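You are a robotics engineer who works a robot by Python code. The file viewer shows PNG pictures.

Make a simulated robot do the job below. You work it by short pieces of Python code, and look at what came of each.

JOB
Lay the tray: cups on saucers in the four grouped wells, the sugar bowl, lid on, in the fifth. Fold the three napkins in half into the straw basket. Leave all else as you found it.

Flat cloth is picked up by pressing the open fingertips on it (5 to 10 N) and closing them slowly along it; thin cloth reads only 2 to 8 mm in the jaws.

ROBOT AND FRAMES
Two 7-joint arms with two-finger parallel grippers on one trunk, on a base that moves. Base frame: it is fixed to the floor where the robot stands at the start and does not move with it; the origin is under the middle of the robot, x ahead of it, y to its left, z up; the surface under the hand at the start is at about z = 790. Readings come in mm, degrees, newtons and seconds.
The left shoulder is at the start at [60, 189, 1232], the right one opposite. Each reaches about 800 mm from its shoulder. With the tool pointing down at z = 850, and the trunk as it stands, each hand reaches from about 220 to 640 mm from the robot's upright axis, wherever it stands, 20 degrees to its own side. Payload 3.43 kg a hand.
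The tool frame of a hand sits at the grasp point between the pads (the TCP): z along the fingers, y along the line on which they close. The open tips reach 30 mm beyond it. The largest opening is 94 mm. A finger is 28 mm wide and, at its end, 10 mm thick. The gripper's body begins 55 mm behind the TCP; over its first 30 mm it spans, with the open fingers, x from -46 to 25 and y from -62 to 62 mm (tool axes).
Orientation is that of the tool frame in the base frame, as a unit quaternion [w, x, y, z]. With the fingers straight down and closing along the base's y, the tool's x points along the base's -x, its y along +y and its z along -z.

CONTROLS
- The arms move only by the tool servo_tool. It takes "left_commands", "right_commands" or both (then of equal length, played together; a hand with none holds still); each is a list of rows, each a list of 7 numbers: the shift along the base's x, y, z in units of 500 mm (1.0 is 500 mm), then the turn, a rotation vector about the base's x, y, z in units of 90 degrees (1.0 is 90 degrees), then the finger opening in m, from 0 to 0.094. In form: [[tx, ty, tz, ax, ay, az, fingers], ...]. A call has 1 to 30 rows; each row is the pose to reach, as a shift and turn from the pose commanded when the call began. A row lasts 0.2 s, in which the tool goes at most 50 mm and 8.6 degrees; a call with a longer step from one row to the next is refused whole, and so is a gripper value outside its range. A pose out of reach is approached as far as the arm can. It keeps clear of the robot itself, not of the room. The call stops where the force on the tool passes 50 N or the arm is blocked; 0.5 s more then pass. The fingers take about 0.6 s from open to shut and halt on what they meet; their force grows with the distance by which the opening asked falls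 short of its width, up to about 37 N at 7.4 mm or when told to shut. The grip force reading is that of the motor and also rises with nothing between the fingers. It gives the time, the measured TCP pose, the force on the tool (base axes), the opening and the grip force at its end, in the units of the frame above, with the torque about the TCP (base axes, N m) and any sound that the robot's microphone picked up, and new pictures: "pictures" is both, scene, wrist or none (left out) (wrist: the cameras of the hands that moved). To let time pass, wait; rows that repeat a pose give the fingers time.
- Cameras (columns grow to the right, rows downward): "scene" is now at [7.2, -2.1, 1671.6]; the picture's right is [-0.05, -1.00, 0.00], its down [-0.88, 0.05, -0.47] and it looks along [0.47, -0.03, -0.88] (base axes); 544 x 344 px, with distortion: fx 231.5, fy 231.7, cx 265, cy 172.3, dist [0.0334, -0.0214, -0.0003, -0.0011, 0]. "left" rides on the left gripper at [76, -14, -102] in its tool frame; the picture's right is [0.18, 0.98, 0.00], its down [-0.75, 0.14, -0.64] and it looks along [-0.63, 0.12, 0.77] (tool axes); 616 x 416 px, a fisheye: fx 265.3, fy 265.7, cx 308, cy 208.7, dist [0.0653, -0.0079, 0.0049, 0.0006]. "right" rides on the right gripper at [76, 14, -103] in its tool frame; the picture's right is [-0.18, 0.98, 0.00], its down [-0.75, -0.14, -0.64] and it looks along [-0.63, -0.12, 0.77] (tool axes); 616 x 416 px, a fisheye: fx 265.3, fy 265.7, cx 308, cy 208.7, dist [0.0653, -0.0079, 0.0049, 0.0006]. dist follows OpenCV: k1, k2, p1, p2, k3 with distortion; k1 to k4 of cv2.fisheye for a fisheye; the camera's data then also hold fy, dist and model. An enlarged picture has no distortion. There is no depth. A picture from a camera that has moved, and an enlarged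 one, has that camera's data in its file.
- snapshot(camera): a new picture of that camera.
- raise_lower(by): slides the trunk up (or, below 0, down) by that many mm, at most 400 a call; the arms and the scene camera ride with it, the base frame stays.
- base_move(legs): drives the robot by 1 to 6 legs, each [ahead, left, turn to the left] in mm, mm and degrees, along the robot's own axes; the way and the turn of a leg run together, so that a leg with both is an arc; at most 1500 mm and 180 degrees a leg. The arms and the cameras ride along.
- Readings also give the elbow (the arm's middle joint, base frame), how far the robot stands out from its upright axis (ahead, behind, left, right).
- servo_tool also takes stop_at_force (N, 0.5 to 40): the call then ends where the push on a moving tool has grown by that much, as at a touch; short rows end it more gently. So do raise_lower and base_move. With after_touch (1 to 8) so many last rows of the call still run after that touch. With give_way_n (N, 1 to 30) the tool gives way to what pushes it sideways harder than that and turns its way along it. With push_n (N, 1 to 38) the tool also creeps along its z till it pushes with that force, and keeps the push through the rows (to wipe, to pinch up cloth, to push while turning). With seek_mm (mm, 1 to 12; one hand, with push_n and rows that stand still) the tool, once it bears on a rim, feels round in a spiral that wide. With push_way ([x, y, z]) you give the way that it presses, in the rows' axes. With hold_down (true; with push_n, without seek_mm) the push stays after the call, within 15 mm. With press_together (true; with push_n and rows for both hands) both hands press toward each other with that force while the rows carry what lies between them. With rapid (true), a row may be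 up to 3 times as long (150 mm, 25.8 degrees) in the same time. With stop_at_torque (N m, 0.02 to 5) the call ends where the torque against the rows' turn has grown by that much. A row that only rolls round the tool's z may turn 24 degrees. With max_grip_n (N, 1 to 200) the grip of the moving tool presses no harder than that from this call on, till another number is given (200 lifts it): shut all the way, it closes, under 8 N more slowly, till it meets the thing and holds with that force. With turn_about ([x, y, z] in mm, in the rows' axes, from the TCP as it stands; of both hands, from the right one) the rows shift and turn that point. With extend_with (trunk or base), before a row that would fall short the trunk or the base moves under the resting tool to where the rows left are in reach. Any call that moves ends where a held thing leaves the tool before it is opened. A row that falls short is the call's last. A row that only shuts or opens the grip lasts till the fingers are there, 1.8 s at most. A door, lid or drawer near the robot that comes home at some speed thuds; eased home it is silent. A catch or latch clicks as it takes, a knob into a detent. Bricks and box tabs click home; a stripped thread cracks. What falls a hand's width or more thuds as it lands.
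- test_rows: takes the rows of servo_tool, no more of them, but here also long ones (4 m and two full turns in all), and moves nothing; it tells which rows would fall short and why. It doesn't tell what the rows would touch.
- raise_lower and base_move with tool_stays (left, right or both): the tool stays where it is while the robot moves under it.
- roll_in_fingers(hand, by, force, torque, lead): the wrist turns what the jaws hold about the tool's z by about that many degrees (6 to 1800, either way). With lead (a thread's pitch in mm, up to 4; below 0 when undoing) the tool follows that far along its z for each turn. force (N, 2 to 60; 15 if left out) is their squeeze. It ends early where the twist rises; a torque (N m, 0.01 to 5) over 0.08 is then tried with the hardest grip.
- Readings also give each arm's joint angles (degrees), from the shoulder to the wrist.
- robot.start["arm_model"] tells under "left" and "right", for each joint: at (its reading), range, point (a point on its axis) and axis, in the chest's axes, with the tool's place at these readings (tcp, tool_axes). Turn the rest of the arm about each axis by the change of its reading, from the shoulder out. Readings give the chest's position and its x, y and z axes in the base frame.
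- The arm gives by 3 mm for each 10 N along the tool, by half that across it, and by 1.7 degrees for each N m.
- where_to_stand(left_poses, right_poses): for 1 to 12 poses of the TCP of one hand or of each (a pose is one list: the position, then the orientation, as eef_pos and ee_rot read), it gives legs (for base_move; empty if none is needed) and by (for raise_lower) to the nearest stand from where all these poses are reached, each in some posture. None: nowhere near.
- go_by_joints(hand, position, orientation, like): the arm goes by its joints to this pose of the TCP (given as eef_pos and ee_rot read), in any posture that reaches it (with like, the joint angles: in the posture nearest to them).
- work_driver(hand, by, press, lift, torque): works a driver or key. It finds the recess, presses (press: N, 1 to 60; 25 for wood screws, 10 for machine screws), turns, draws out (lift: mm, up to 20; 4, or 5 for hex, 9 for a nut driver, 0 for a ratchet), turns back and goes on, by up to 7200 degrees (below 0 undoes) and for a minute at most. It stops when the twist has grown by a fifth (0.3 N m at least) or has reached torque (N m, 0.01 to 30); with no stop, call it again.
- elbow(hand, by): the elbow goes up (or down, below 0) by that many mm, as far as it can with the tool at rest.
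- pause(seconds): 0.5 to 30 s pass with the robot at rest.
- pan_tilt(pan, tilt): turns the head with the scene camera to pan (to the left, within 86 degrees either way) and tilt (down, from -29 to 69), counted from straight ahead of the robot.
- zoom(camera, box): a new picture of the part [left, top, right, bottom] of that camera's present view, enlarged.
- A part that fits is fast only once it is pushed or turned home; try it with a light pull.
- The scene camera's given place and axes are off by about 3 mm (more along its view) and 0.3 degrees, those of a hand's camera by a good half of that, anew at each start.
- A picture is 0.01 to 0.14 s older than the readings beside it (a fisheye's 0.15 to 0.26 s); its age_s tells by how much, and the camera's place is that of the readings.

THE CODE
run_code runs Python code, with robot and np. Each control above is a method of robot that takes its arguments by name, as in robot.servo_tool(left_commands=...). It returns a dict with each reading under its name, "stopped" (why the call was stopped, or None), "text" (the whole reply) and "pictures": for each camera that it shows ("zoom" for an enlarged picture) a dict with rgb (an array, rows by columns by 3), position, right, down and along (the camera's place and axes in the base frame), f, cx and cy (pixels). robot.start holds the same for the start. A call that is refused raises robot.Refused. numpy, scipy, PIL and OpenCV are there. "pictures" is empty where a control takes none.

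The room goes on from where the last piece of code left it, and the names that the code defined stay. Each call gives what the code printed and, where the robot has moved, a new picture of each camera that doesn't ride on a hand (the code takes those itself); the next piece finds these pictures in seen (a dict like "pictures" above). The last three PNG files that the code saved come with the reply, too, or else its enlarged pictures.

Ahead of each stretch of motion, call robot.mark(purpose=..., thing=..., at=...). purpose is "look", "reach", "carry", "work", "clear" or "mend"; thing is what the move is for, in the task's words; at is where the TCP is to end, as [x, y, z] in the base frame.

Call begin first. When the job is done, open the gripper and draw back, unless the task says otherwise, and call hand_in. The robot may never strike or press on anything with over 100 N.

Request:
begin()

```text
The code runs in /workdir/runs/start0.
clock: 0.0
left_eef_pos: [409.3, 339.9, 1017.1]
left_ee_rot: [0.0, 0.002, 1.0, 0.001]
left_force: [0.0, 0.0, 0.0]
left_moment: [0.0, 0.0, 0.0]
left_opening: 94.0
left_grip_force: 0.0
left_joint angles: [23.3, 30.4, 20.0, 102.7, -0.3, 26.7, -23.2]
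left_elbow: [265.9, 278.0, 1443.8]
right_eef_pos: [342.5, -73.0, 1038.8]
right_ee_rot: [0.0, -0.004, 1.0, 0.002]
right_force: [0.0, 0.0, 0.0]
right_moment: [0.0, 0.0, 0.0]
right_opening: 94.0
right_grip_force: 0.0
right_joint angles: [-22.1, 16.9, 24.1, 118.7, 0.6, 20.1, 21.2]
right_elbow: [224.2, -121.9, 1480.9]
trunk travel left (down, up): [-804.0, 186.0]
robot x, y, heading: [-0.3, -0.4, -0.2]
stands out: [460.0, 230.0, 400.0, 270.0]
chest position: [1.7, 1.0, 1237.0]
chest axes: [[1.0, 0.0, -0.0015], [0.0, 1.0, -0.0008], [0.0015, 0.0008, 1.0]]
head pan, tilt: [-3.0, 61.6]
at 0 s; pictures: scene
```

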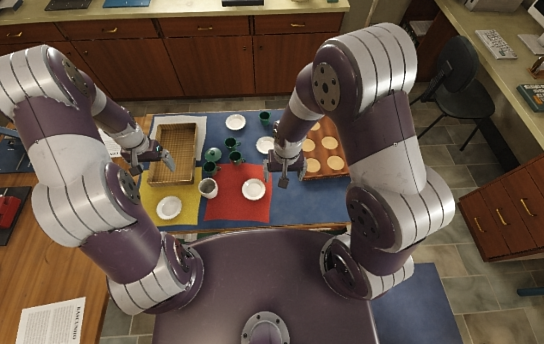

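```python
import pickle, os
from PIL import Image
print(robot.start.keys())
print(robot.start['pictures'].keys())
p=robot.start['pictures']['scene']
print({k:v for k,v in p.items() if k!='rgb'})
z1=robot.zoom(camera='scene', box=[130,100,250,235])
z2=robot.zoom(camera='scene', box=[190,100,310,235])
z3=robot.zoom(camera='scene', box=[250,100,370,235])
print(z1['pictures']['zoom']['rgb'].shape, {k:v for k,v in z1['pictures']['zoom'].items() if k!='rgb'})
print(z1['text'])
```

```text
dict_keys(['stopped', 'text', 'clock', 'left_eef_pos', 'left_ee_rot', 'left_force', 'left_moment', 'left_opening', 'left_grip_force', 'left_joint angles', 'left_elbow', 'right_eef_pos', 'right_ee_rot', 'right_force', 'right_moment', 'right_opening', 'right_grip_force', 'right_joint angles', 'right_elbow', 'trunk travel left (down, up)', 'robot x, y, heading', 'stands out', 'chest position', 'chest axes', 'head pan, tilt', 'pictures', 'arm_model'])
dict_keys(['scene', 'right', 'left'])
{'position': array([   7.2,   -2.1, 1671.6]), 'right': array([-5.230e-02, -9.986e-01,  9.000e-04]), 'down': array([-0.879 ,  0.0457, -0.4746]), 'along': array([ 0.4739, -0.0256, -0.8802]), 'f': 231.5, 'cx': 265.0, 'cy': 172.3, 'fy': 231.7, 'dist': array([ 0.0334, -0.0214, -0.0003, -0.0011,  0.    ]), 'model': 'radial', 'age_s': 0.021}
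(346, 544, 3) {'position': array([   7.2,   -2.1, 1671.6]), 'right': array([-5.230e-02, -9.986e-01,  9.000e-04]), 'down': array([-0.879 ,  0.0457, -0.4746]), 'along': array([ 0.4739, -0.0256, -0.8802]), 'f': 595.0, 'cx': 462.7, 'cy': 184.9, 'age_s': 0.021}
2.57 times; it has an f, cx and cy of its own
at 0 s; pictures: 002_zoom.png, 003_zoom.png, 004_zoom.png
```

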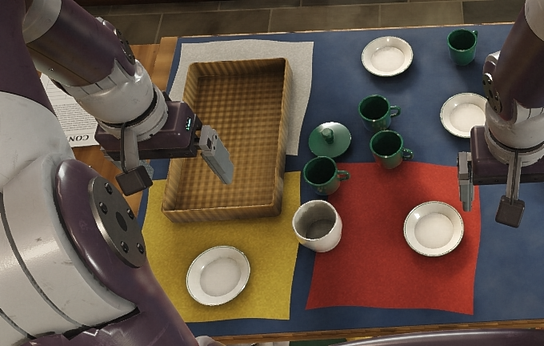

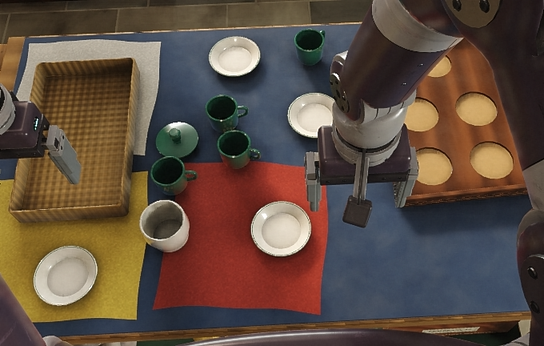

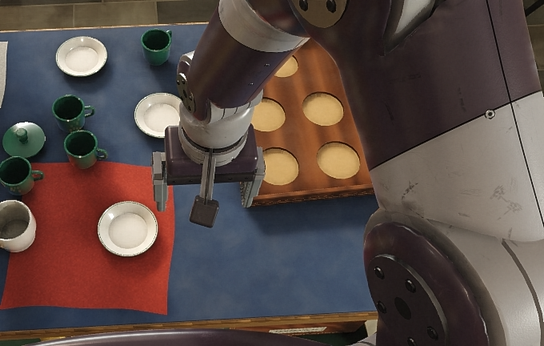

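```python
def save(p,name,scale=1):
    im=Image.fromarray(p['rgb'] if isinstance(p,dict) else p)
    if scale!=1: im=im.resize((int(im.width*scale),int(im.height*scale)),Image.LANCZOS)
    im.save(name)
L0=robot.snapshot(camera='left')['pictures']['left']
R0=robot.snapshot(camera='right')['pictures']['right']
S0=robot.snapshot(camera='scene')['pictures']['scene']
save(L0,'L0.png',2);save(R0,'R0.png',2);save(S0,'S0.png',2.5)
for p in (L0,R0): print({k:v for k,v in p.items() if k!='rgb'})
print(robot.start['arm_model'])
```

```text
{'position': array([ 333.7,  325.2, 1118.5]), 'right': array([-0.1815,  0.9833,  0.0024]), 'down': array([0.7542, 0.1376, 0.642 ]), 'along': array([ 0.6311,  0.1183, -0.7667]), 'f': 265.3, 'cx': 308.0, 'cy': 208.7, 'fy': 265.7, 'dist': array([ 0.0653, -0.0079,  0.0049,  0.0006]), 'model': 'fisheye', 'age_s': 0.232}
{'position': array([ 265.9,  -59.8, 1142.1]), 'right': array([0.177 , 0.9842, 0.0031]), 'down': array([ 0.7552, -0.1379,  0.6408]), 'along': array([ 0.6311, -0.1111, -0.7677]), 'f': 265.3, 'cx': 308.0, 'cy': 208.7, 'fy': 265.7, 'dist': array([ 0.0653, -0.0079,  0.0049,  0.0006]), 'model': 'fisheye', 'age_s': 0.208}
{'left': {'at': [23.29, 30.38, 20.05, 102.67, -0.29, 26.74, -23.2], 'range': [[-129.0, 129.0], [-18.0, 155.0], [-26.0, 95.0], [2.0, 147.0], [-164.0, 164.0], [-115.0, 55.0], [-172.0, 172.0]], 'point': [[58.3, 187.9, -104.4], [58.2, 187.9, -4.4], [131.7, 219.5, 132.7], [264.3, 276.5, 207.4], [328.8, 304.3, 146.0], [405.5, 337.3, -17.8], [405.7, 337.6, -87.8]], 'axis': [[-0.0015, -0.0008, 1.0], [-0.3953, 0.9185, 0.0001], [-0.3953, 0.9185, 0.0001], [-0.3953, 0.9185, 0.0001], [-0.4171, -0.1796, 0.891], [-0.3912, 0.9203, 0.0024], [-0.0033, -0.0041, 1.0]], 'slides': [False, False, False, False, False, False, False], 'tcp': [406.2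, 338.2, -222.8], 'tool_axes': [[-1.0, 0.003, -0.0033], [0.0029, 1.0, 0.0041], [0.0033, 0.0041, -1.0]]}, 'right': {'at': [-22.13, 16.92, 24.13, 118.67, 0.59, 20.12, 21.17], 'range': [[-129.0, 129.0], [-18.0, 155.0], [-26.0, 95.0], [2.0, 147.0], [-164.0, 164.0], [-115.0, 55.0], [-172.0, 172.0]], 'point': [[58.3, -189.7, -104.7], [58.2, -189.8, -4.7], [100.8, -172.5, 147.3], [221.4, -123.5, 244.5], [279.5, -99.8, 175.4], [338.8, -75.7, 3.0], [339.0, -75.3, -67.0]], 'axis': [[0.0015, 0.0008, -1.0], [-0.3767, 0.9263, 0.0002], [-0.3767, 0.9263, 0.0002], [-0.3767, 0.9263, 0.0002], [0.3225, 0.1313, -0.9374], [-0.3678, 0.9299, 0.0037], [0.0028, 0.0051, -1.0]], 'slides': [False, False, False, False, False, False, False], 'tcp': [339.3, -74.6, -202.0], 'tool_axes': [[-1.0, -0.0072, -0.0028], [-0.0072, 1.0, 0.0051], [0.0028, 0.0051, -1.0]]}}
at 0 s; pictures: L0.png, R0.png, S0.png
```

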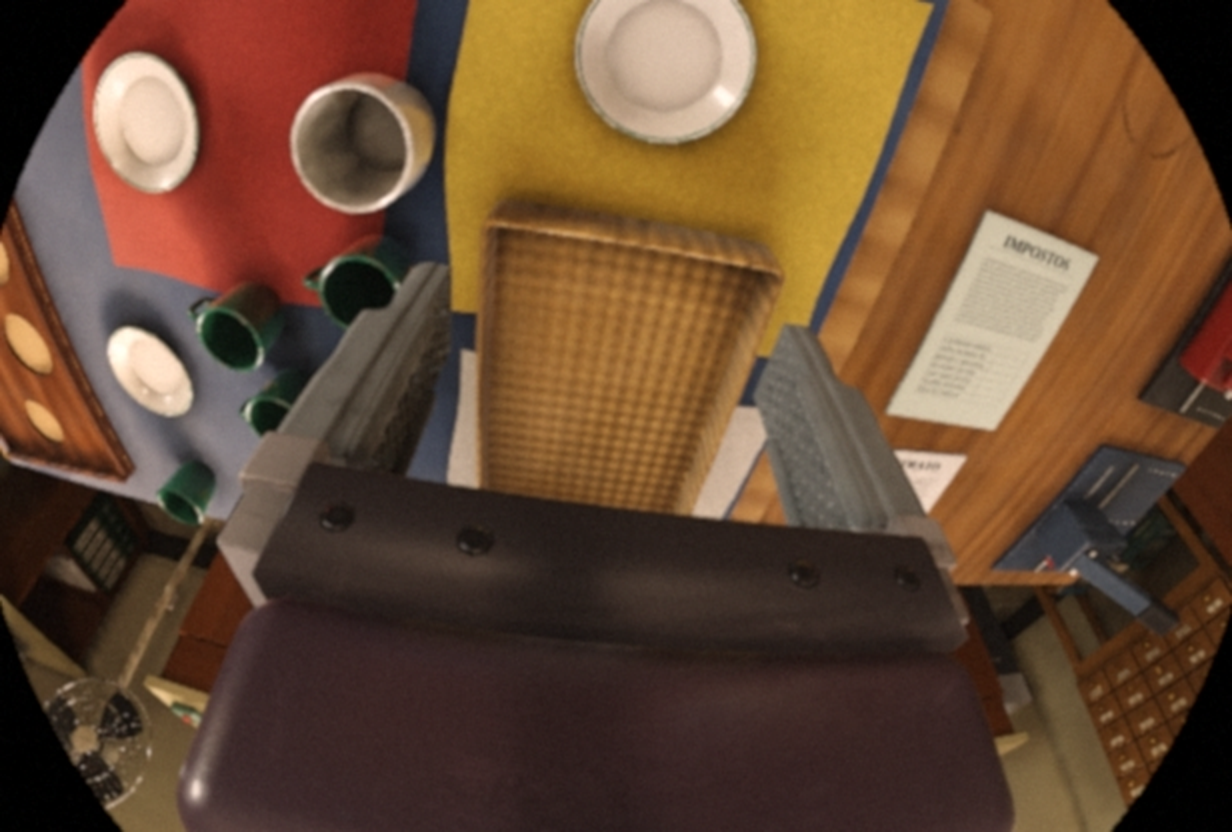

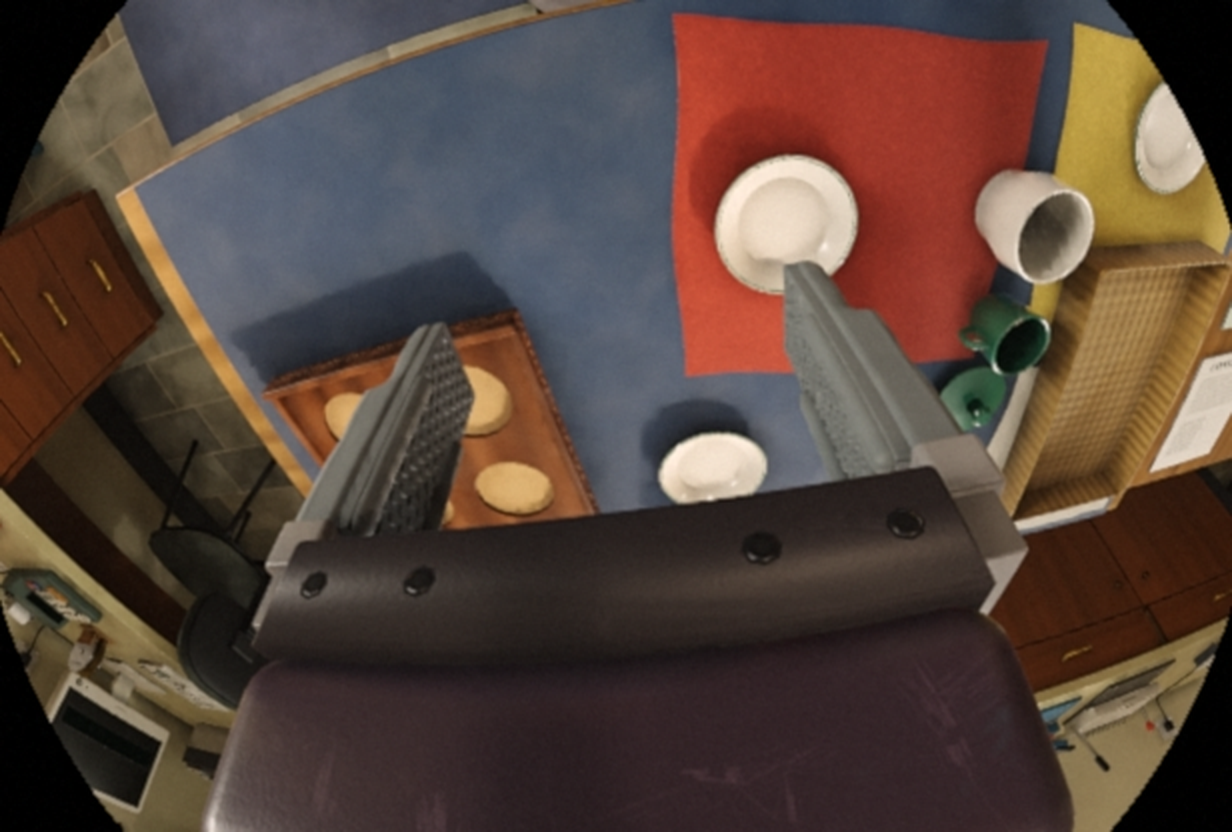

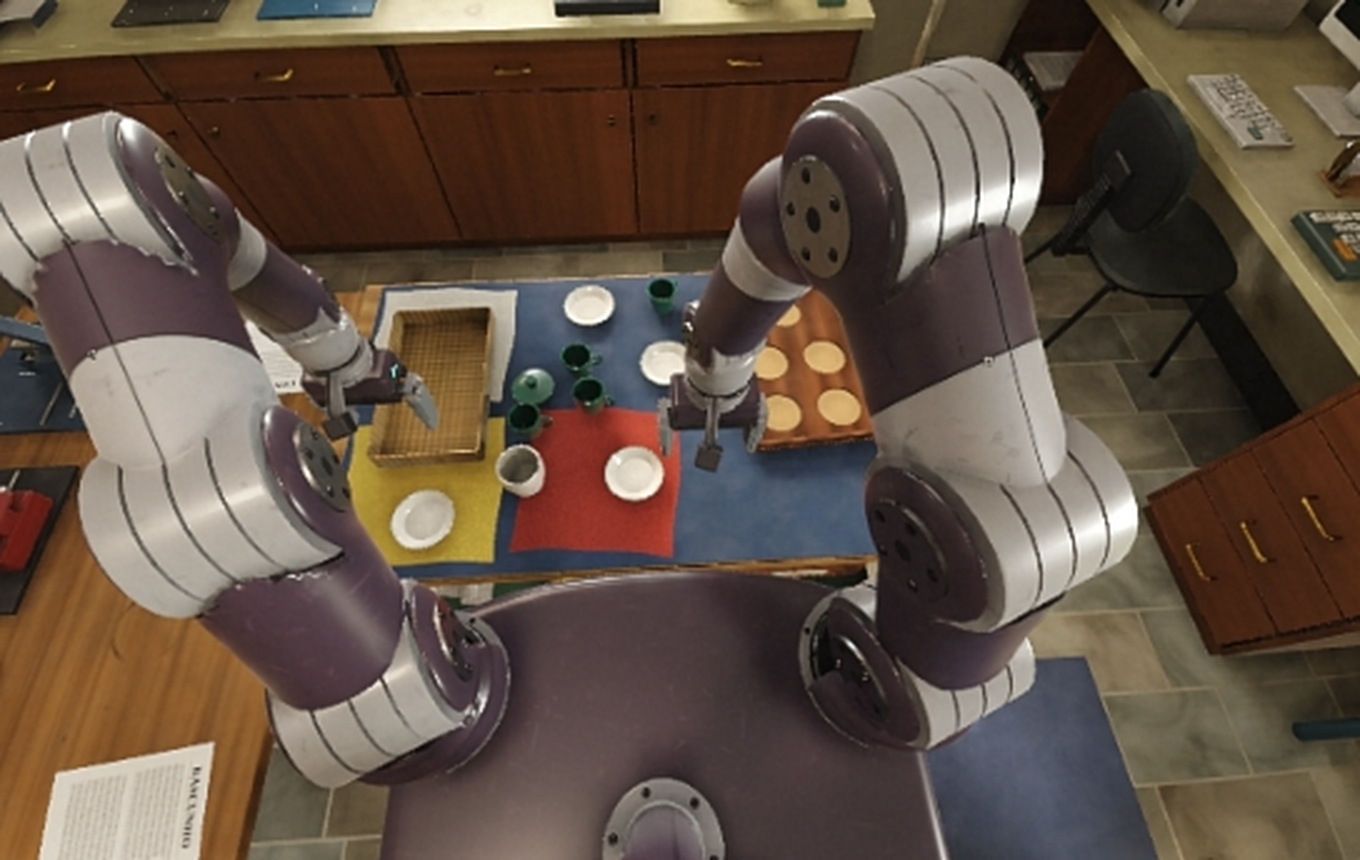

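```python
import cv2
from scipy.spatial.transform import Rotation as Rot
from PIL import ImageDraw
def camR(p): return np.array([p['right'],p['down'],p['along']],float)
def proj(p,P):
    P=np.asarray(P,float); sh=P.shape[:-1]
    Q=(P.reshape(-1,3)-p['position'])@camR(p).T
    f=p['f']; fy=p.get('fy',f); m=p.get('model',None)
    if m=='fisheye':
        r=np.hypot(Q[:,0],Q[:,1]); th=np.arctan2(r,Q[:,2]); k=p['dist']
        td=th*(1+k[0]*th**2+k[1]*th**4+k[2]*th**6+k[3]*th**8)
        s=td/np.maximum(r,1e-9); x=Q[:,0]*s; y=Q[:,1]*s
    else:
        zz=np.maximum(Q[:,2],1e-6); x=Q[:,0]/zz; y=Q[:,1]/zz
        if m=='radial':
            k1,k2,p1,p2,k3=p['dist']; r2=x*x+y*y; r2=np.minimum(r2,3)
            d=1+k1*r2+k2*r2**2+k3*r2**3
            x,y=x*d+2*p1*x*y+p2*(r2+2*x*x), y*d+p1*(r2+2*y*y)+2*p2*x*y
    return np.stack([x*f+p['cx'],y*fy+p['cy']],-1).reshape(sh+(2,))
def ray(p,uv):
    uv=np.asarray(uv,float).reshape(-1,2)
    f=p['f']; fy=p.get('fy',f); m=p.get('model',None)
    x=(uv[:,0]-p['cx'])/f; y=(uv[:,1]-p['cy'])/fy
    if m=='fisheye':
        k=p['dist']; td=np.hypot(x,y); th=td.copy()
        for i in range(30): th=td/(1+k[0]*th**2+k[1]*th**4+k[2]*th**6+k[3]*th**8)
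        s=np.sin(th)/np.maximum(td,1e-9); d=np.stack([x*s,y*s,np.cos(th)],-1)
    else:
        if m=='radial':
            K=np.array([[f,0,p['cx']],[0,fy,p['cy']],[0,0,1.]])
            n=cv2.undistortPoints(uv.reshape(-1,1,2),K,np.array(p['dist'],float)).reshape(-1,2); x,y=n[:,0],n[:,1]
        d=np.stack([x,y,np.ones_like(x)],-1)
    d=d@camR(p); return d/np.linalg.norm(d,axis=1,keepdims=True)
def onz(p,uv,z):
    d=ray(p,uv); t=(z-p['position'][2])/d[:,2]
    r=p['position']+d*t[:,None]
    return r[0] if np.ndim(uv)==1 else r
def tri(obs):
    A=np.zeros((3,3));b=np.zeros(3)
    for p,uv in obs:
        d=ray(p,uv)[0]; M=np.eye(3)-np.outer(d,d); A+=M; b+=M@p['position']
    X=np.linalg.solve(A,b)
    return X,[float(np.linalg.norm((np.eye(3)-np.outer(ray(p,uv)[0],ray(p,uv)[0]))@(X-p['position']))) for p,uv in obs]
def ortho(p,z,xr,yr,s=2.0,grid=50,name=None):
    # rows: x from xr[1] down to xr[0]; cols: y from yr[1] to yr[0]
    H=int((xr[1]-xr[0])*s); W=int((yr[1]-yr[0])*s)
    xs=xr[1]-(np.arange(H))/s; ys=yr[1]-(np.arange(W))/s
    X,Y=np.meshgrid(xs,ys,indexing='ij'); P=np.stack([X,Y,np.full_like(X,z)],-1)
    uv=proj(p,P).astype(np.float32)
    im=cv2.remap(np.ascontiguousarray(p['rgb']),uv[...,0],uv[...,1],cv2.INTER_CUBIC)
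    if grid:
        I=Image.fromarray(im).convert('RGBA'); O=Image.new('RGBA',I.size,(0,0,0,0)); d=ImageDraw.Draw(O)
        for x in range(int(np.ceil(xr[0]/grid))*grid,int(xr[1])+1,grid):
            r=(xr[1]-x)*s; d.line([(0,r),(W,r)],fill=(0,255,255,70)); d.text((2,r-11),str(x),fill=(255,255,255,255))
        for y in range(int(np.ceil(yr[0]/grid))*grid,int(yr[1])+1,grid):
            c=(yr[1]-y)*s; d.line([(c,0),(c,H)],fill=(0,255,255,70)); d.text((c+2,2),str(y),fill=(255,255,255,255))
        im=np.array(Image.alpha_composite(I,O).convert('RGB'))
    if name: Image.fromarray(im).save(name)
    return im
def zoom(cam,box): return robot.zoom(camera=cam,box=list(map(float,box)))['pictures']['zoom']
def zoomat(cam,P,w=90):
    p=robot.snapshot(camera=cam)['pictures'][cam]; u,v=proj(p,P); H,W=p['rgb'].shape[:2]; h=w*H/W
    u=np.clip(u,w/2,W-w/2); v=np.clip(v,h/2,H-h/2)
    return zoom(cam,[u-w/2,v-h/2,u+w/2,v+h/2])
def mosaic(ps,z,xr,yr,s=2.0,grid=50,name=None):
    H=int((xr[1]-xr[0])*s); W=int((yr[1]-yr[0])*s)
    xs=xr[1]-(np.arange(H))/s; ys=yr[1]-(np.arange(W))/s
    X,Y=np.meshgrid(xs,ys,indexing='ij'); P=np.stack([X,Y,np.full_like(X,z)],-1)
    out=np.zeros((H,W,3),np.uint8); best=np.full((H,W),-1.)
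    for p in ps:
        uv=proj(p,P).astype(np.float32); h,w=p['rgb'].shape[:2]
        sc=np.minimum(np.minimum(uv[...,0],w-1-uv[...,0]),np.minimum(uv[...,1],h-1-uv[...,1]))
        im=cv2.remap(np.ascontiguousarray(p['rgb']),uv[...,0],uv[...,1],cv2.INTER_CUBIC)
        m=(sc>best)&(sc>0); out[m]=im[m]; best[m]=sc[m]
    im=out
    if grid:
        I=Image.fromarray(im).convert('RGBA'); O=Image.new('RGBA',I.size,(0,0,0,0)); d=ImageDraw.Draw(O)
        for x in range(int(np.ceil(xr[0]/grid))*grid,int(xr[1])+1,grid):
            r=(xr[1]-x)*s; d.line([(0,r),(W,r)],fill=(0,255,255,60)); d.text((2,r-11),str(x),fill=(255,255,255,255))
        for y in range(int(np.ceil(yr[0]/grid))*grid,int(yr[1])+1,grid):
            c=(yr[1]-y)*s; d.line([(c,0),(c,H)],fill=(0,255,255,60)); d.text((c+2,2),str(y),fill=(255,255,255,255))
        im=np.array(Image.alpha_composite(I,O).convert('RGB'))
    if name: Image.fromarray(im).save(name)
    return im
def scan(xr=(200,800),yr=(-520,560)):
    p=robot.snapshot(camera='scene')['pictures']['scene']
    C=proj(p,np.array([[x,y,790] for x in xr for y in yr]))
    u0,v0=np.maximum(C.min(0),0); u1,v1=np.minimum(C.max(0),[544,344])
    ps=[]
    for u in np.arange(u0,u1,80):
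        for v in np.arange(v0,v1,50):
            uu=min(u,544-91); vv=min(v,344-58)
            ps.append(zoom('scene',[uu,vv,uu+91,vv+57.5]))
    return ps
SC0=scan()
mosaic(SC0,790,(180,800),(-520,560),1.4,name='m0.png');
ortho(L0,790,(180,800),(-520,560),1.4,name='oL.png');
ortho(R0,790,(180,800),(-520,560),1.4,name='oR.png');
```

```text
at 0 s; pictures: m0.png, oL.png, oR.png
```

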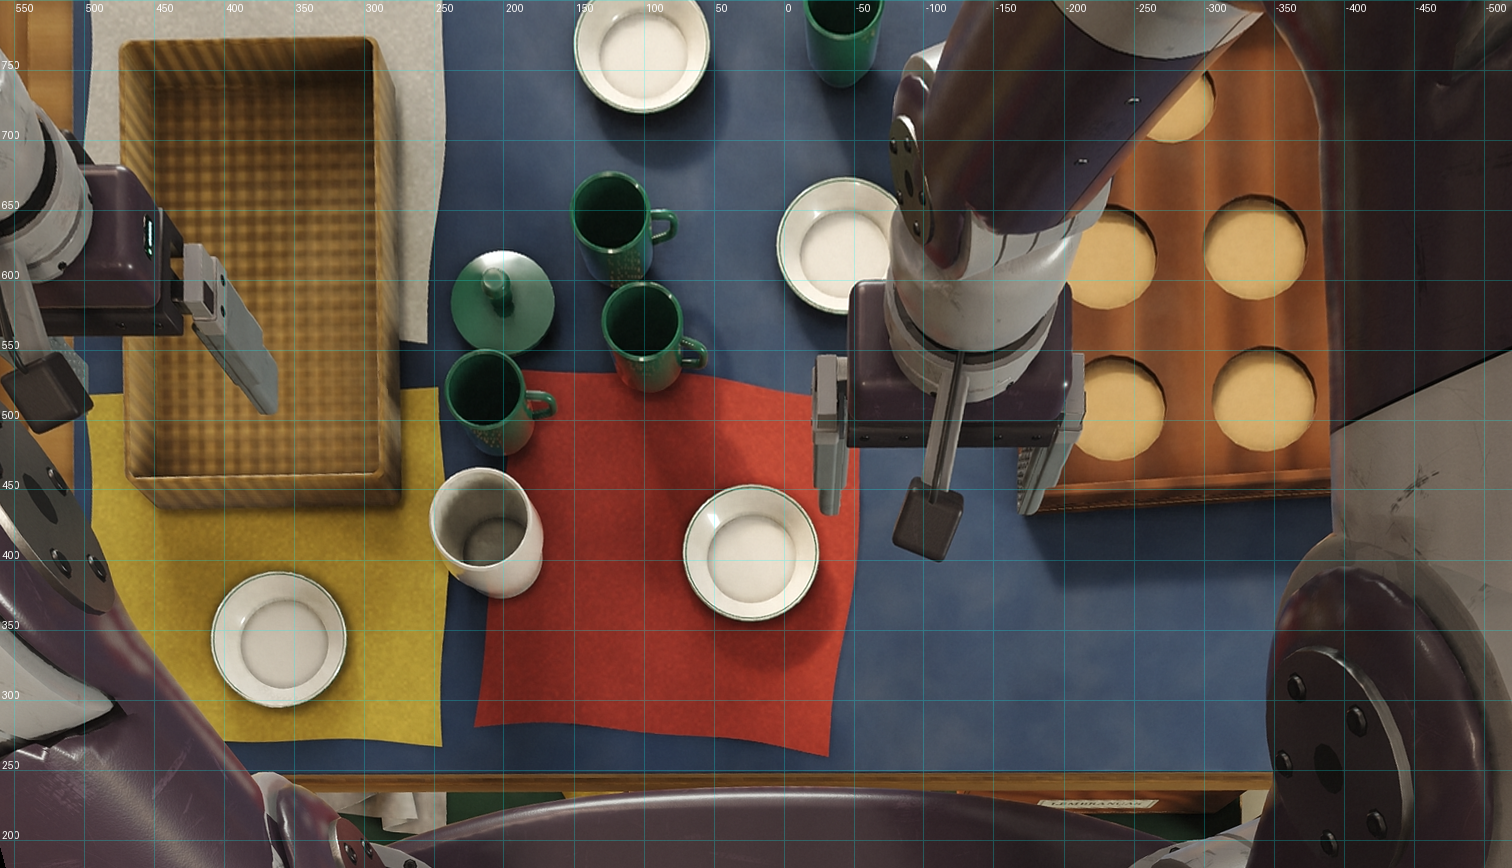

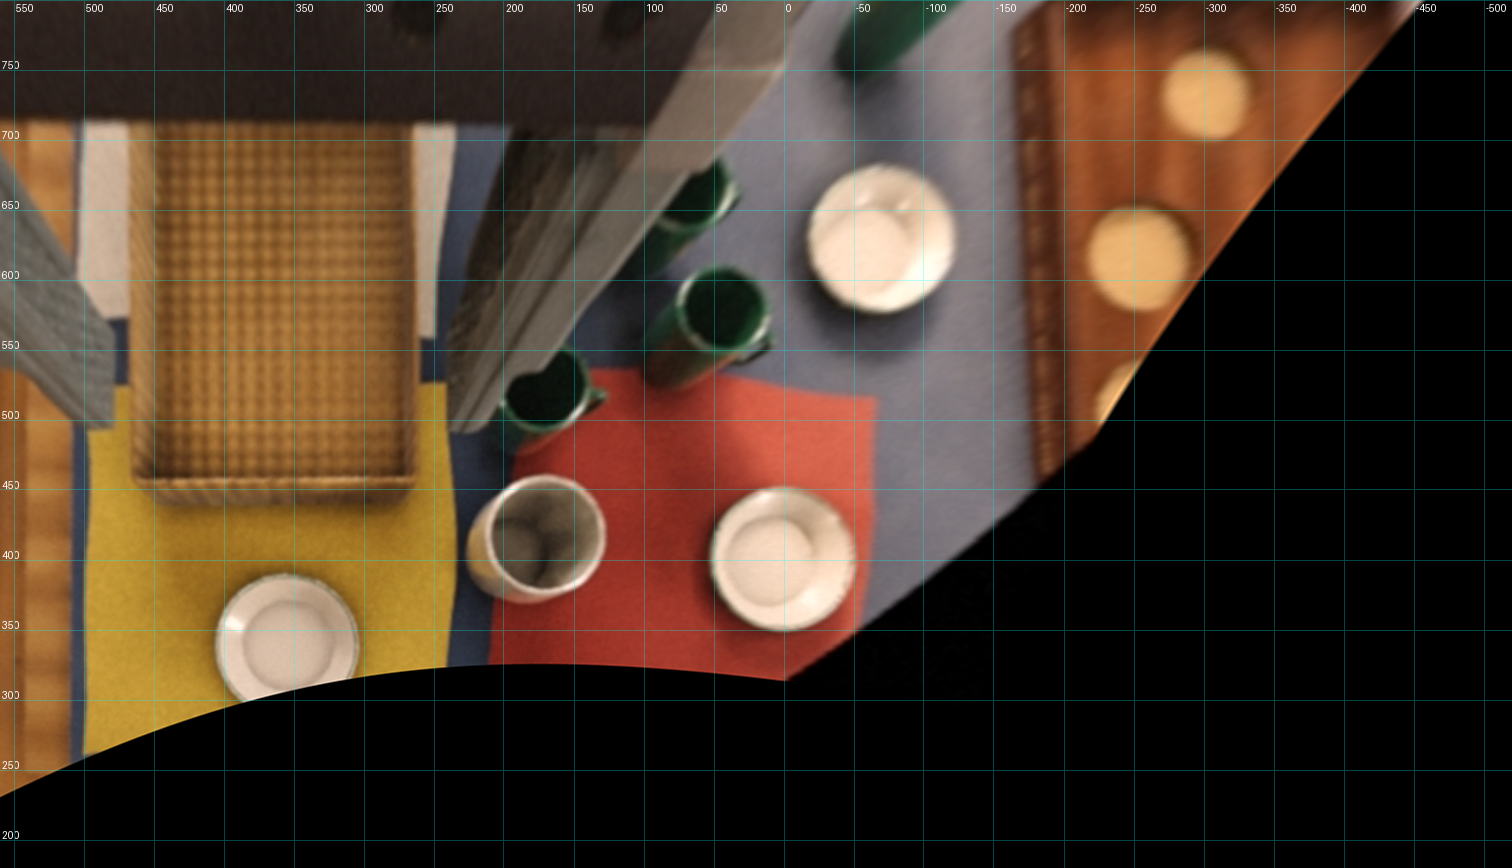

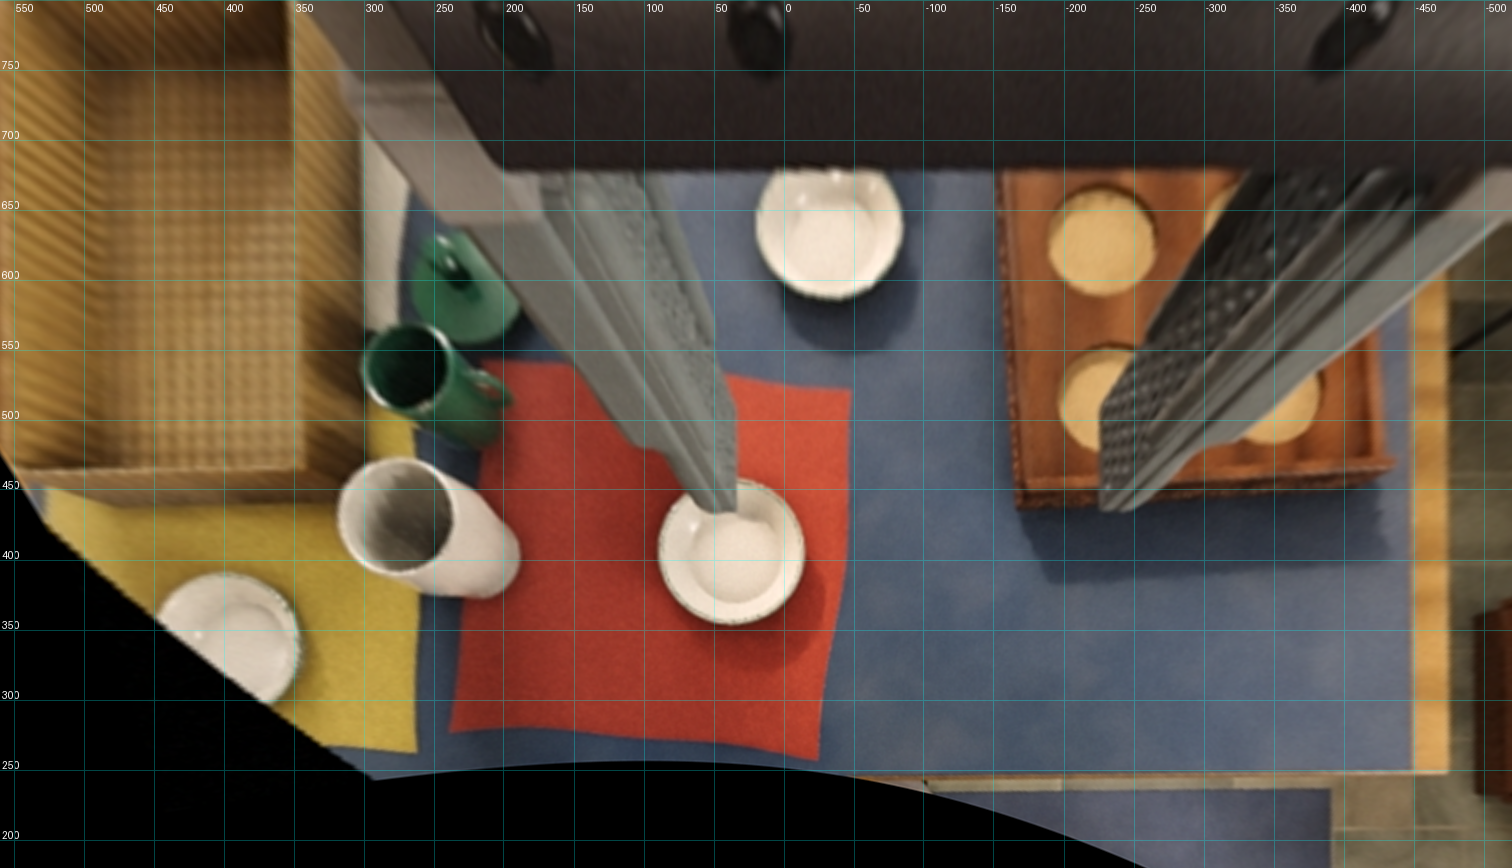

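```python
def hscan(cam,w=154):
    ps=[]; h=w*416/616
    for u in np.arange(0,616-20,w*0.8):
        for v in np.arange(0,300,h*0.8):
            uu=min(u,616-w); vv=min(v,416-h)
            ps.append(zoom(cam,[uu,vv,uu+w,vv+h]))
    return ps
HL0=hscan('left'); HR0=hscan('right')
print(len(HL0),HL0[0]['rgb'].shape,HL0[0]['f'])
mosaic(SC0,803,(230,900),(-500,540),1.4,name='m0.png');
mosaic(HL0,803,(230,900),(-500,540),1.4,name='oL.png');
mosaic(HR0,803,(230,900),(-500,540),1.4,name='oR.png');
```

```text
20 (616, 616, 3) 364.8
at 0 s; pictures: m0.png, oL.png, oR.png
```

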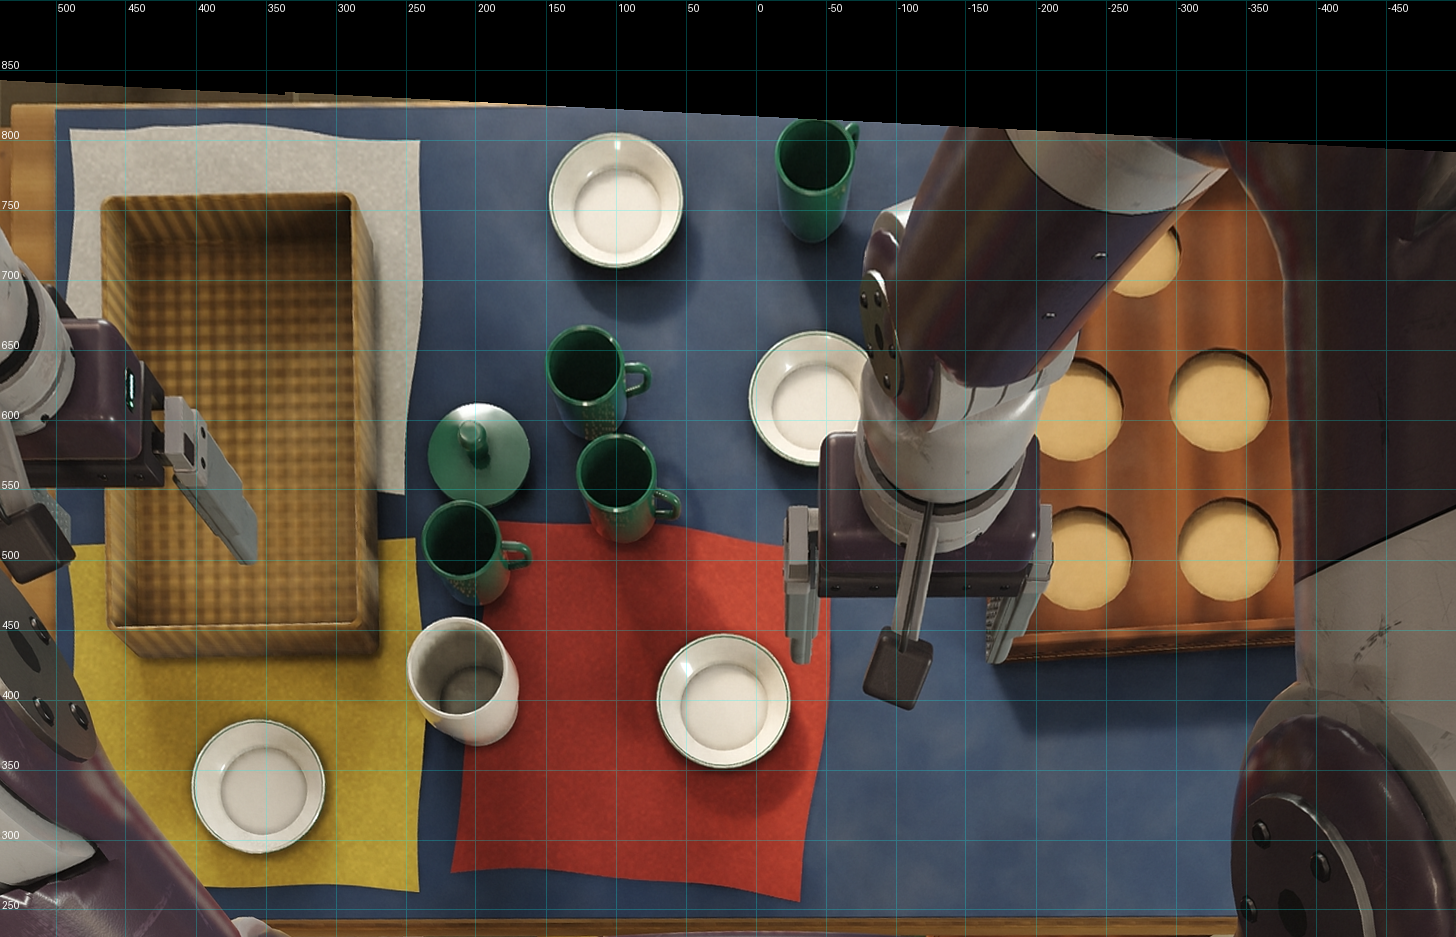

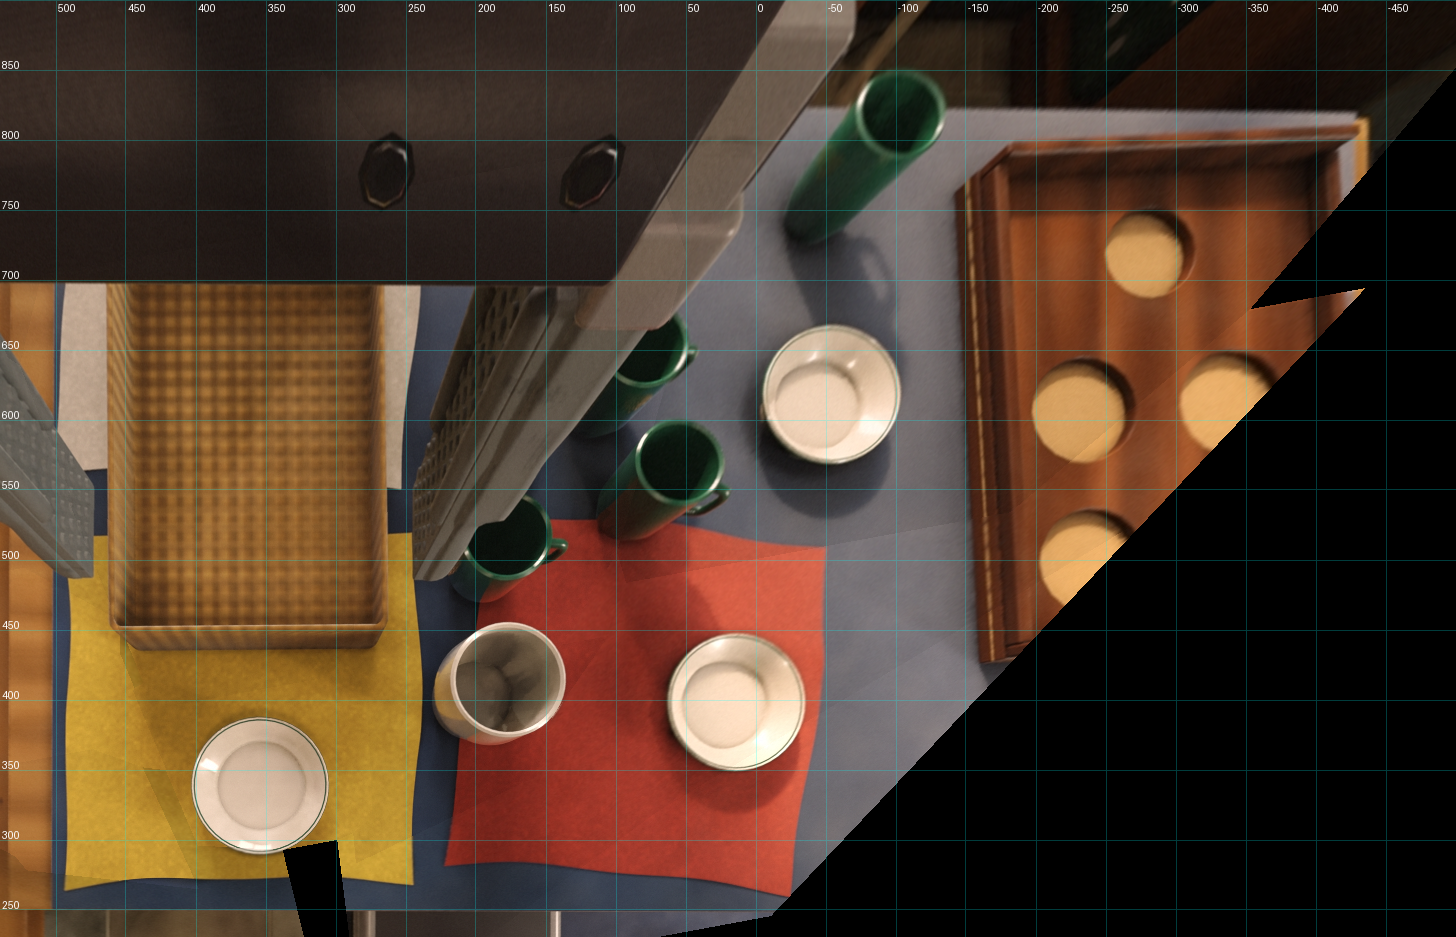

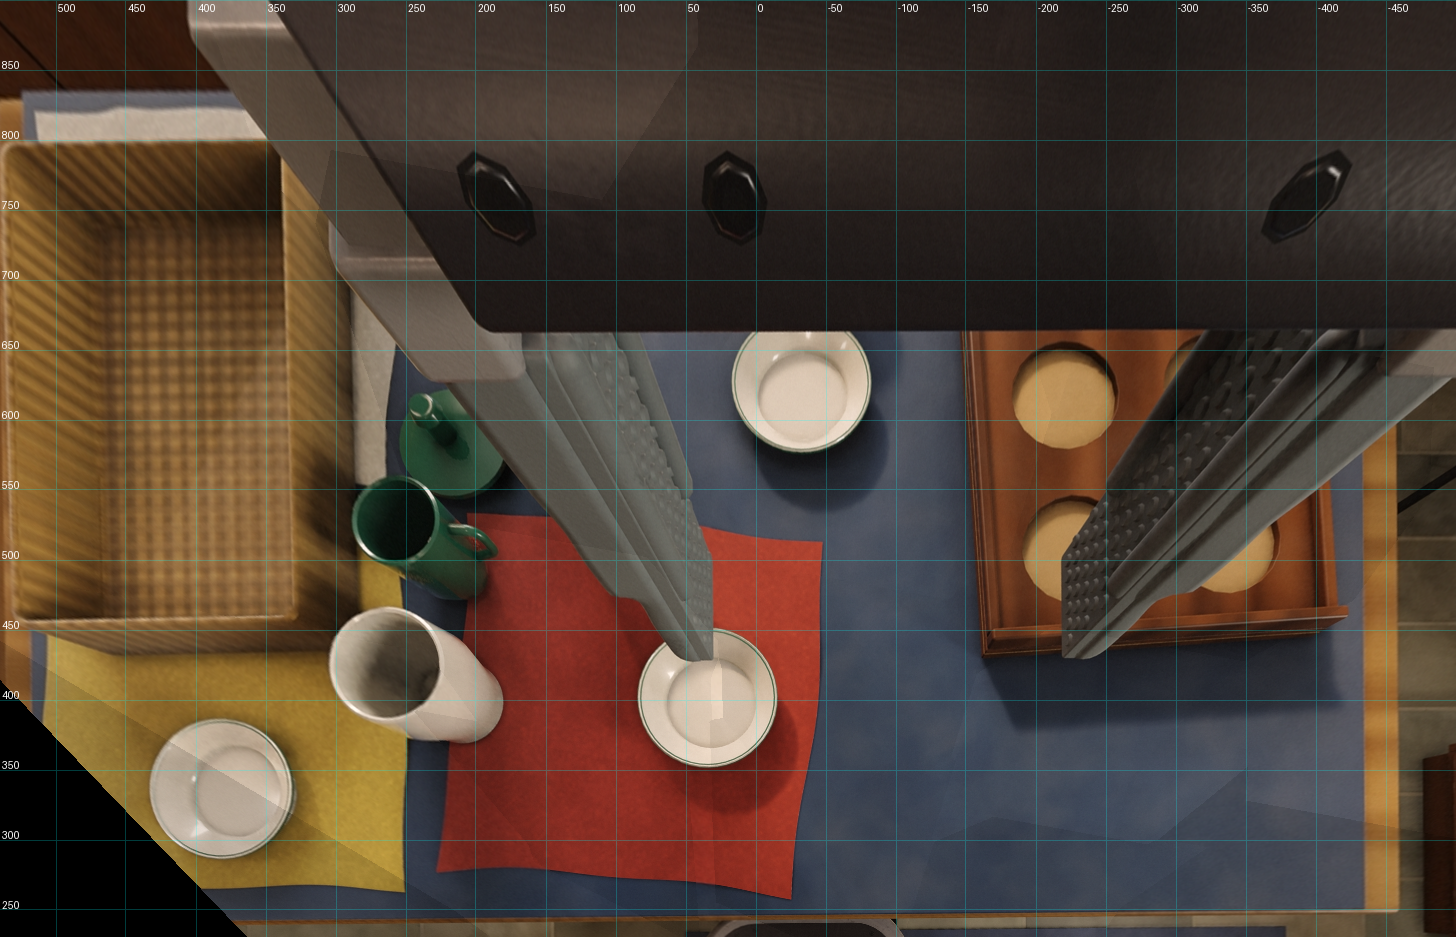

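```python
a=zoom('right',[150,0,400,120]); save(a,'a.png',1.5)
b=zoom('left',[150,0,420,120]); save(b,'b.png',1.5)
c=zoom('scene',[120,200,380,300]); save(c,'c.png',2.5)
for p in (a,b): print({k:v for k,v in p.items() if k!='rgb'})
```

```text
{'position': array([ 265.9,  -59.8, 1142.1]), 'right': array([0.177 , 0.9842, 0.0031]), 'down': array([ 0.7552, -0.1379,  0.6408]), 'along': array([ 0.6311, -0.1111, -0.7677]), 'f': 491.0, 'cx': 401.7, 'cy': 657.7, 'age_s': 0.208}
{'position': array([ 333.7,  325.2, 1118.5]), 'right': array([-0.1815,  0.9833,  0.0024]), 'down': array([0.7542, 0.1376, 0.642 ]), 'along': array([ 0.6311,  0.1183, -0.7667]), 'f': 452.9, 'cx': 370.4, 'cy': 630.2, 'age_s': 0.232}
at 0 s; pictures: a.png, b.png, c.png
```

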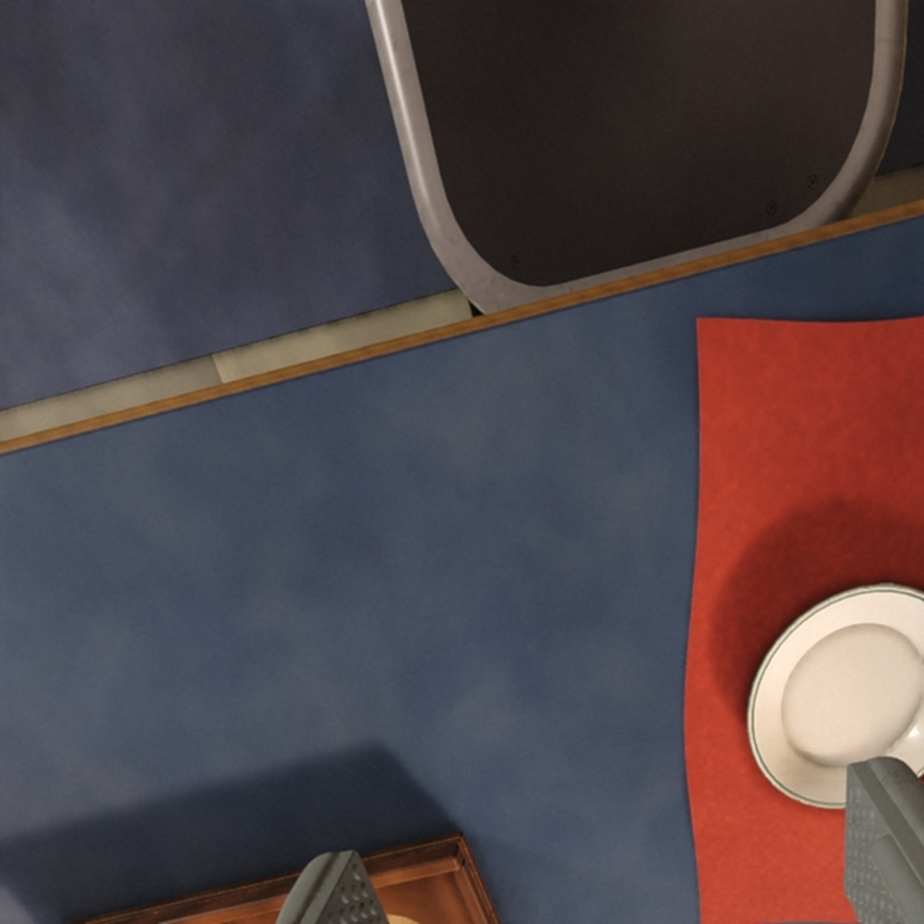

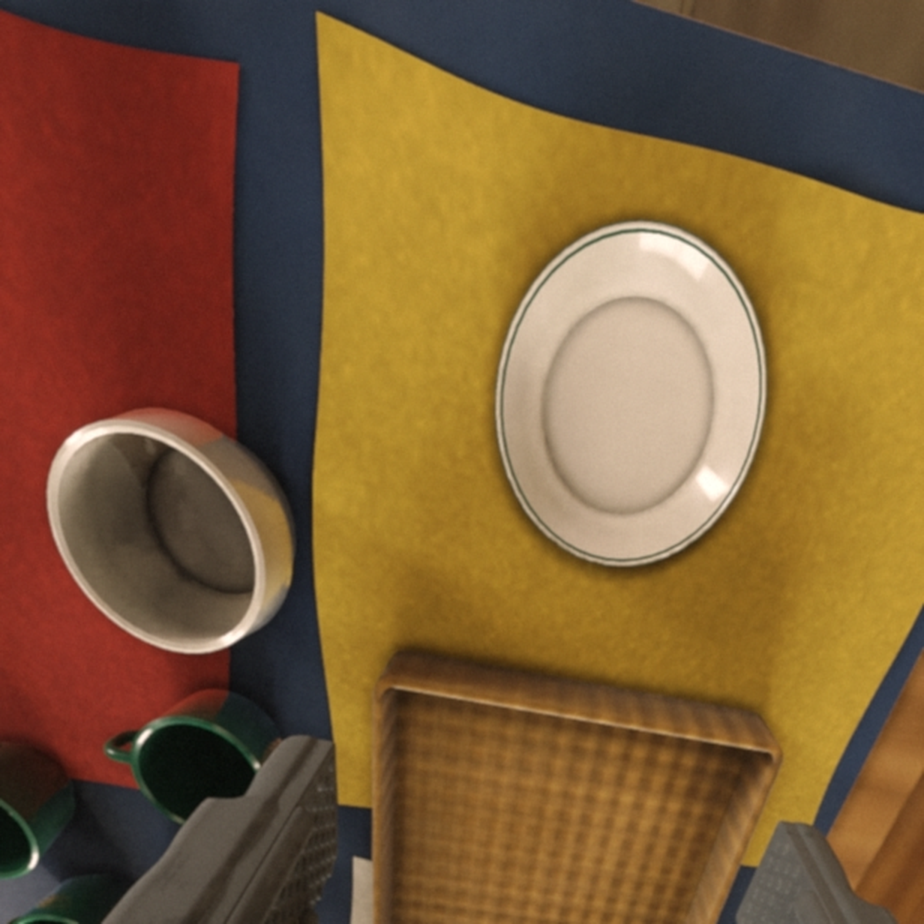

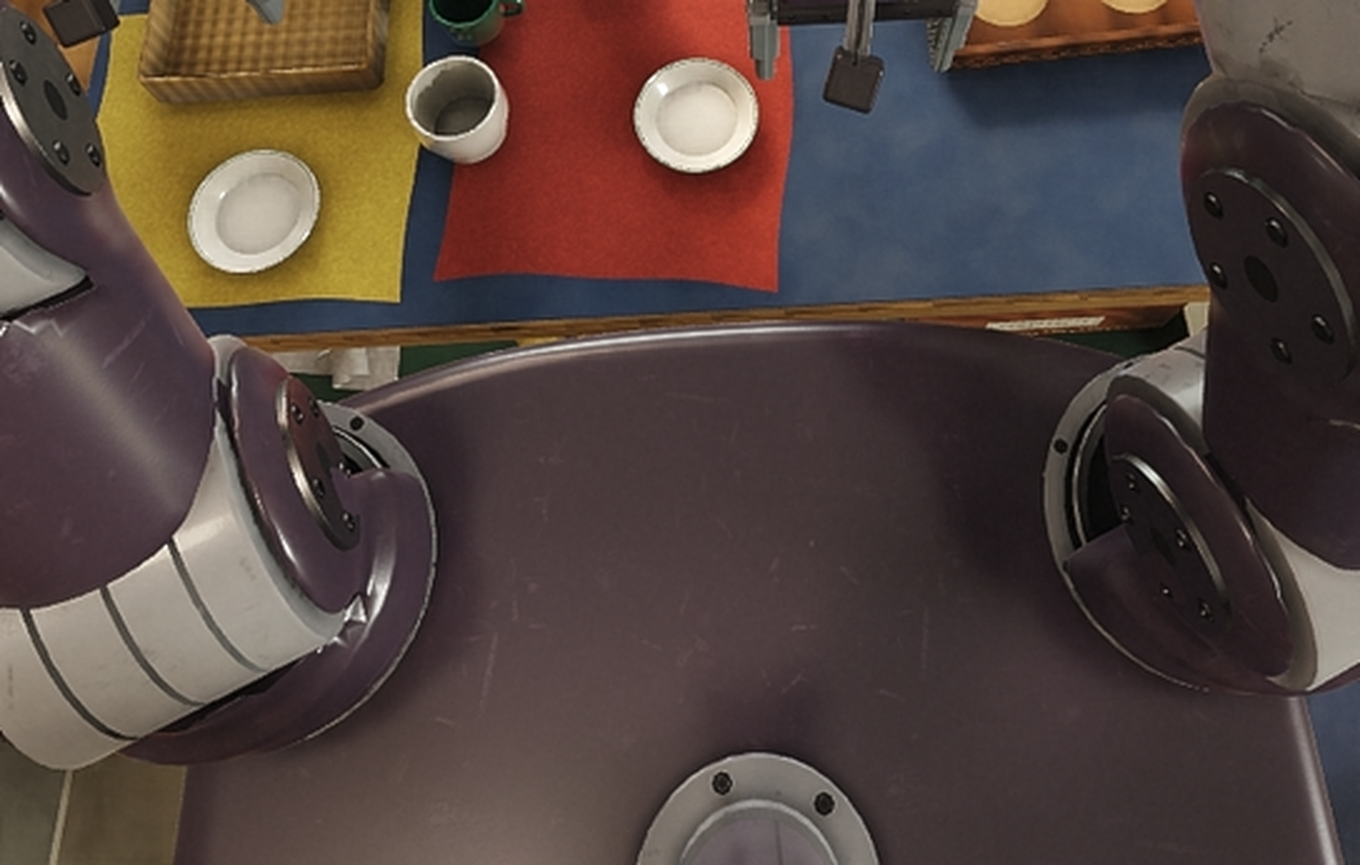

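```python
def view(ps,P,half=70,n=450):
    # virtual upright pinhole view aimed at P, from the best of ps
    if isinstance(ps,dict): ps=[ps]
    P=np.array(P,float); c=ps[0]['position']; a=P-c; D=np.linalg.norm(a); a/=D
    r=np.cross(a,[0,0,1.]); 
    if np.linalg.norm(r)<0.15: r=np.cross(a,[1.,0,0])*-1*-1; r=np.array([0,-1.,0])-a*(-a[1])
    r/=np.linalg.norm(r); d=np.cross(a,r); f=n/2*D/half
    v=dict(position=c,right=r,down=d,along=a,f=f,cx=n/2,cy=n/2)
    U,V=np.meshgrid(np.arange(n),np.arange(n)); X=c+ray(v,np.stack([U,V],-1))*D
    X=X.reshape(n,n,3); out=np.zeros((n,n,3),np.uint8); best=np.full((n,n),-1.)
    for p in ps:
        uv=proj(p,X).astype(np.float32); h,w=p['rgb'].shape[:2]
        sc=np.minimum(np.minimum(uv[...,0],w-1-uv[...,0]),np.minimum(uv[...,1],h-1-uv[...,1]))
        im=cv2.remap(np.ascontiguousarray(p['rgb']),uv[...,0],uv[...,1],cv2.INTER_CUBIC)
        m=(sc>best)&(sc>0); out[m]=im[m]; best[m]=sc[m]
    v['rgb']=out; return v
def look(cam,P,half=70,n=450):
    p=robot.snapshot(camera=cam)['pictures'][cam]; D=np.linalg.norm(np.array(P)-p['position'])
    w=max(2*half/D*p['f']*1.6, 60)
    z=zoomat(cam,P,w)
    return view([z],P,half,n)
def sheet(vs,name,cols=3):
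    ims=[v['rgb'] if isinstance(v,dict) else v for v in vs]
    while len(ims)%cols: ims.append(np.zeros_like(ims[0]))
    Image.fromarray(np.vstack([np.hstack(ims[i:i+cols]) for i in range(0,len(ims),cols)])).save(name)
vs=[look('left',[607,-38,812],65),look('left',[393,25,812],65),look('right',[335,355,812],65),
    look('right',[393,202,840],65),look('right',[487,200,835],65),look('right',[572,200,820],65)]
sheet(vs,'a.png')
vs2=[look('left',[745,-38,835],65),look('scene',[745,-38,835],65),look('scene',[572,200,820],65),
    look('left',[535,97,835],65),look('left',[715,-268,815],110),look('left',[610,-222,815],110)]
sheet(vs2,'b.png')
```

```text
at 0 s; pictures: a.png, b.png
```

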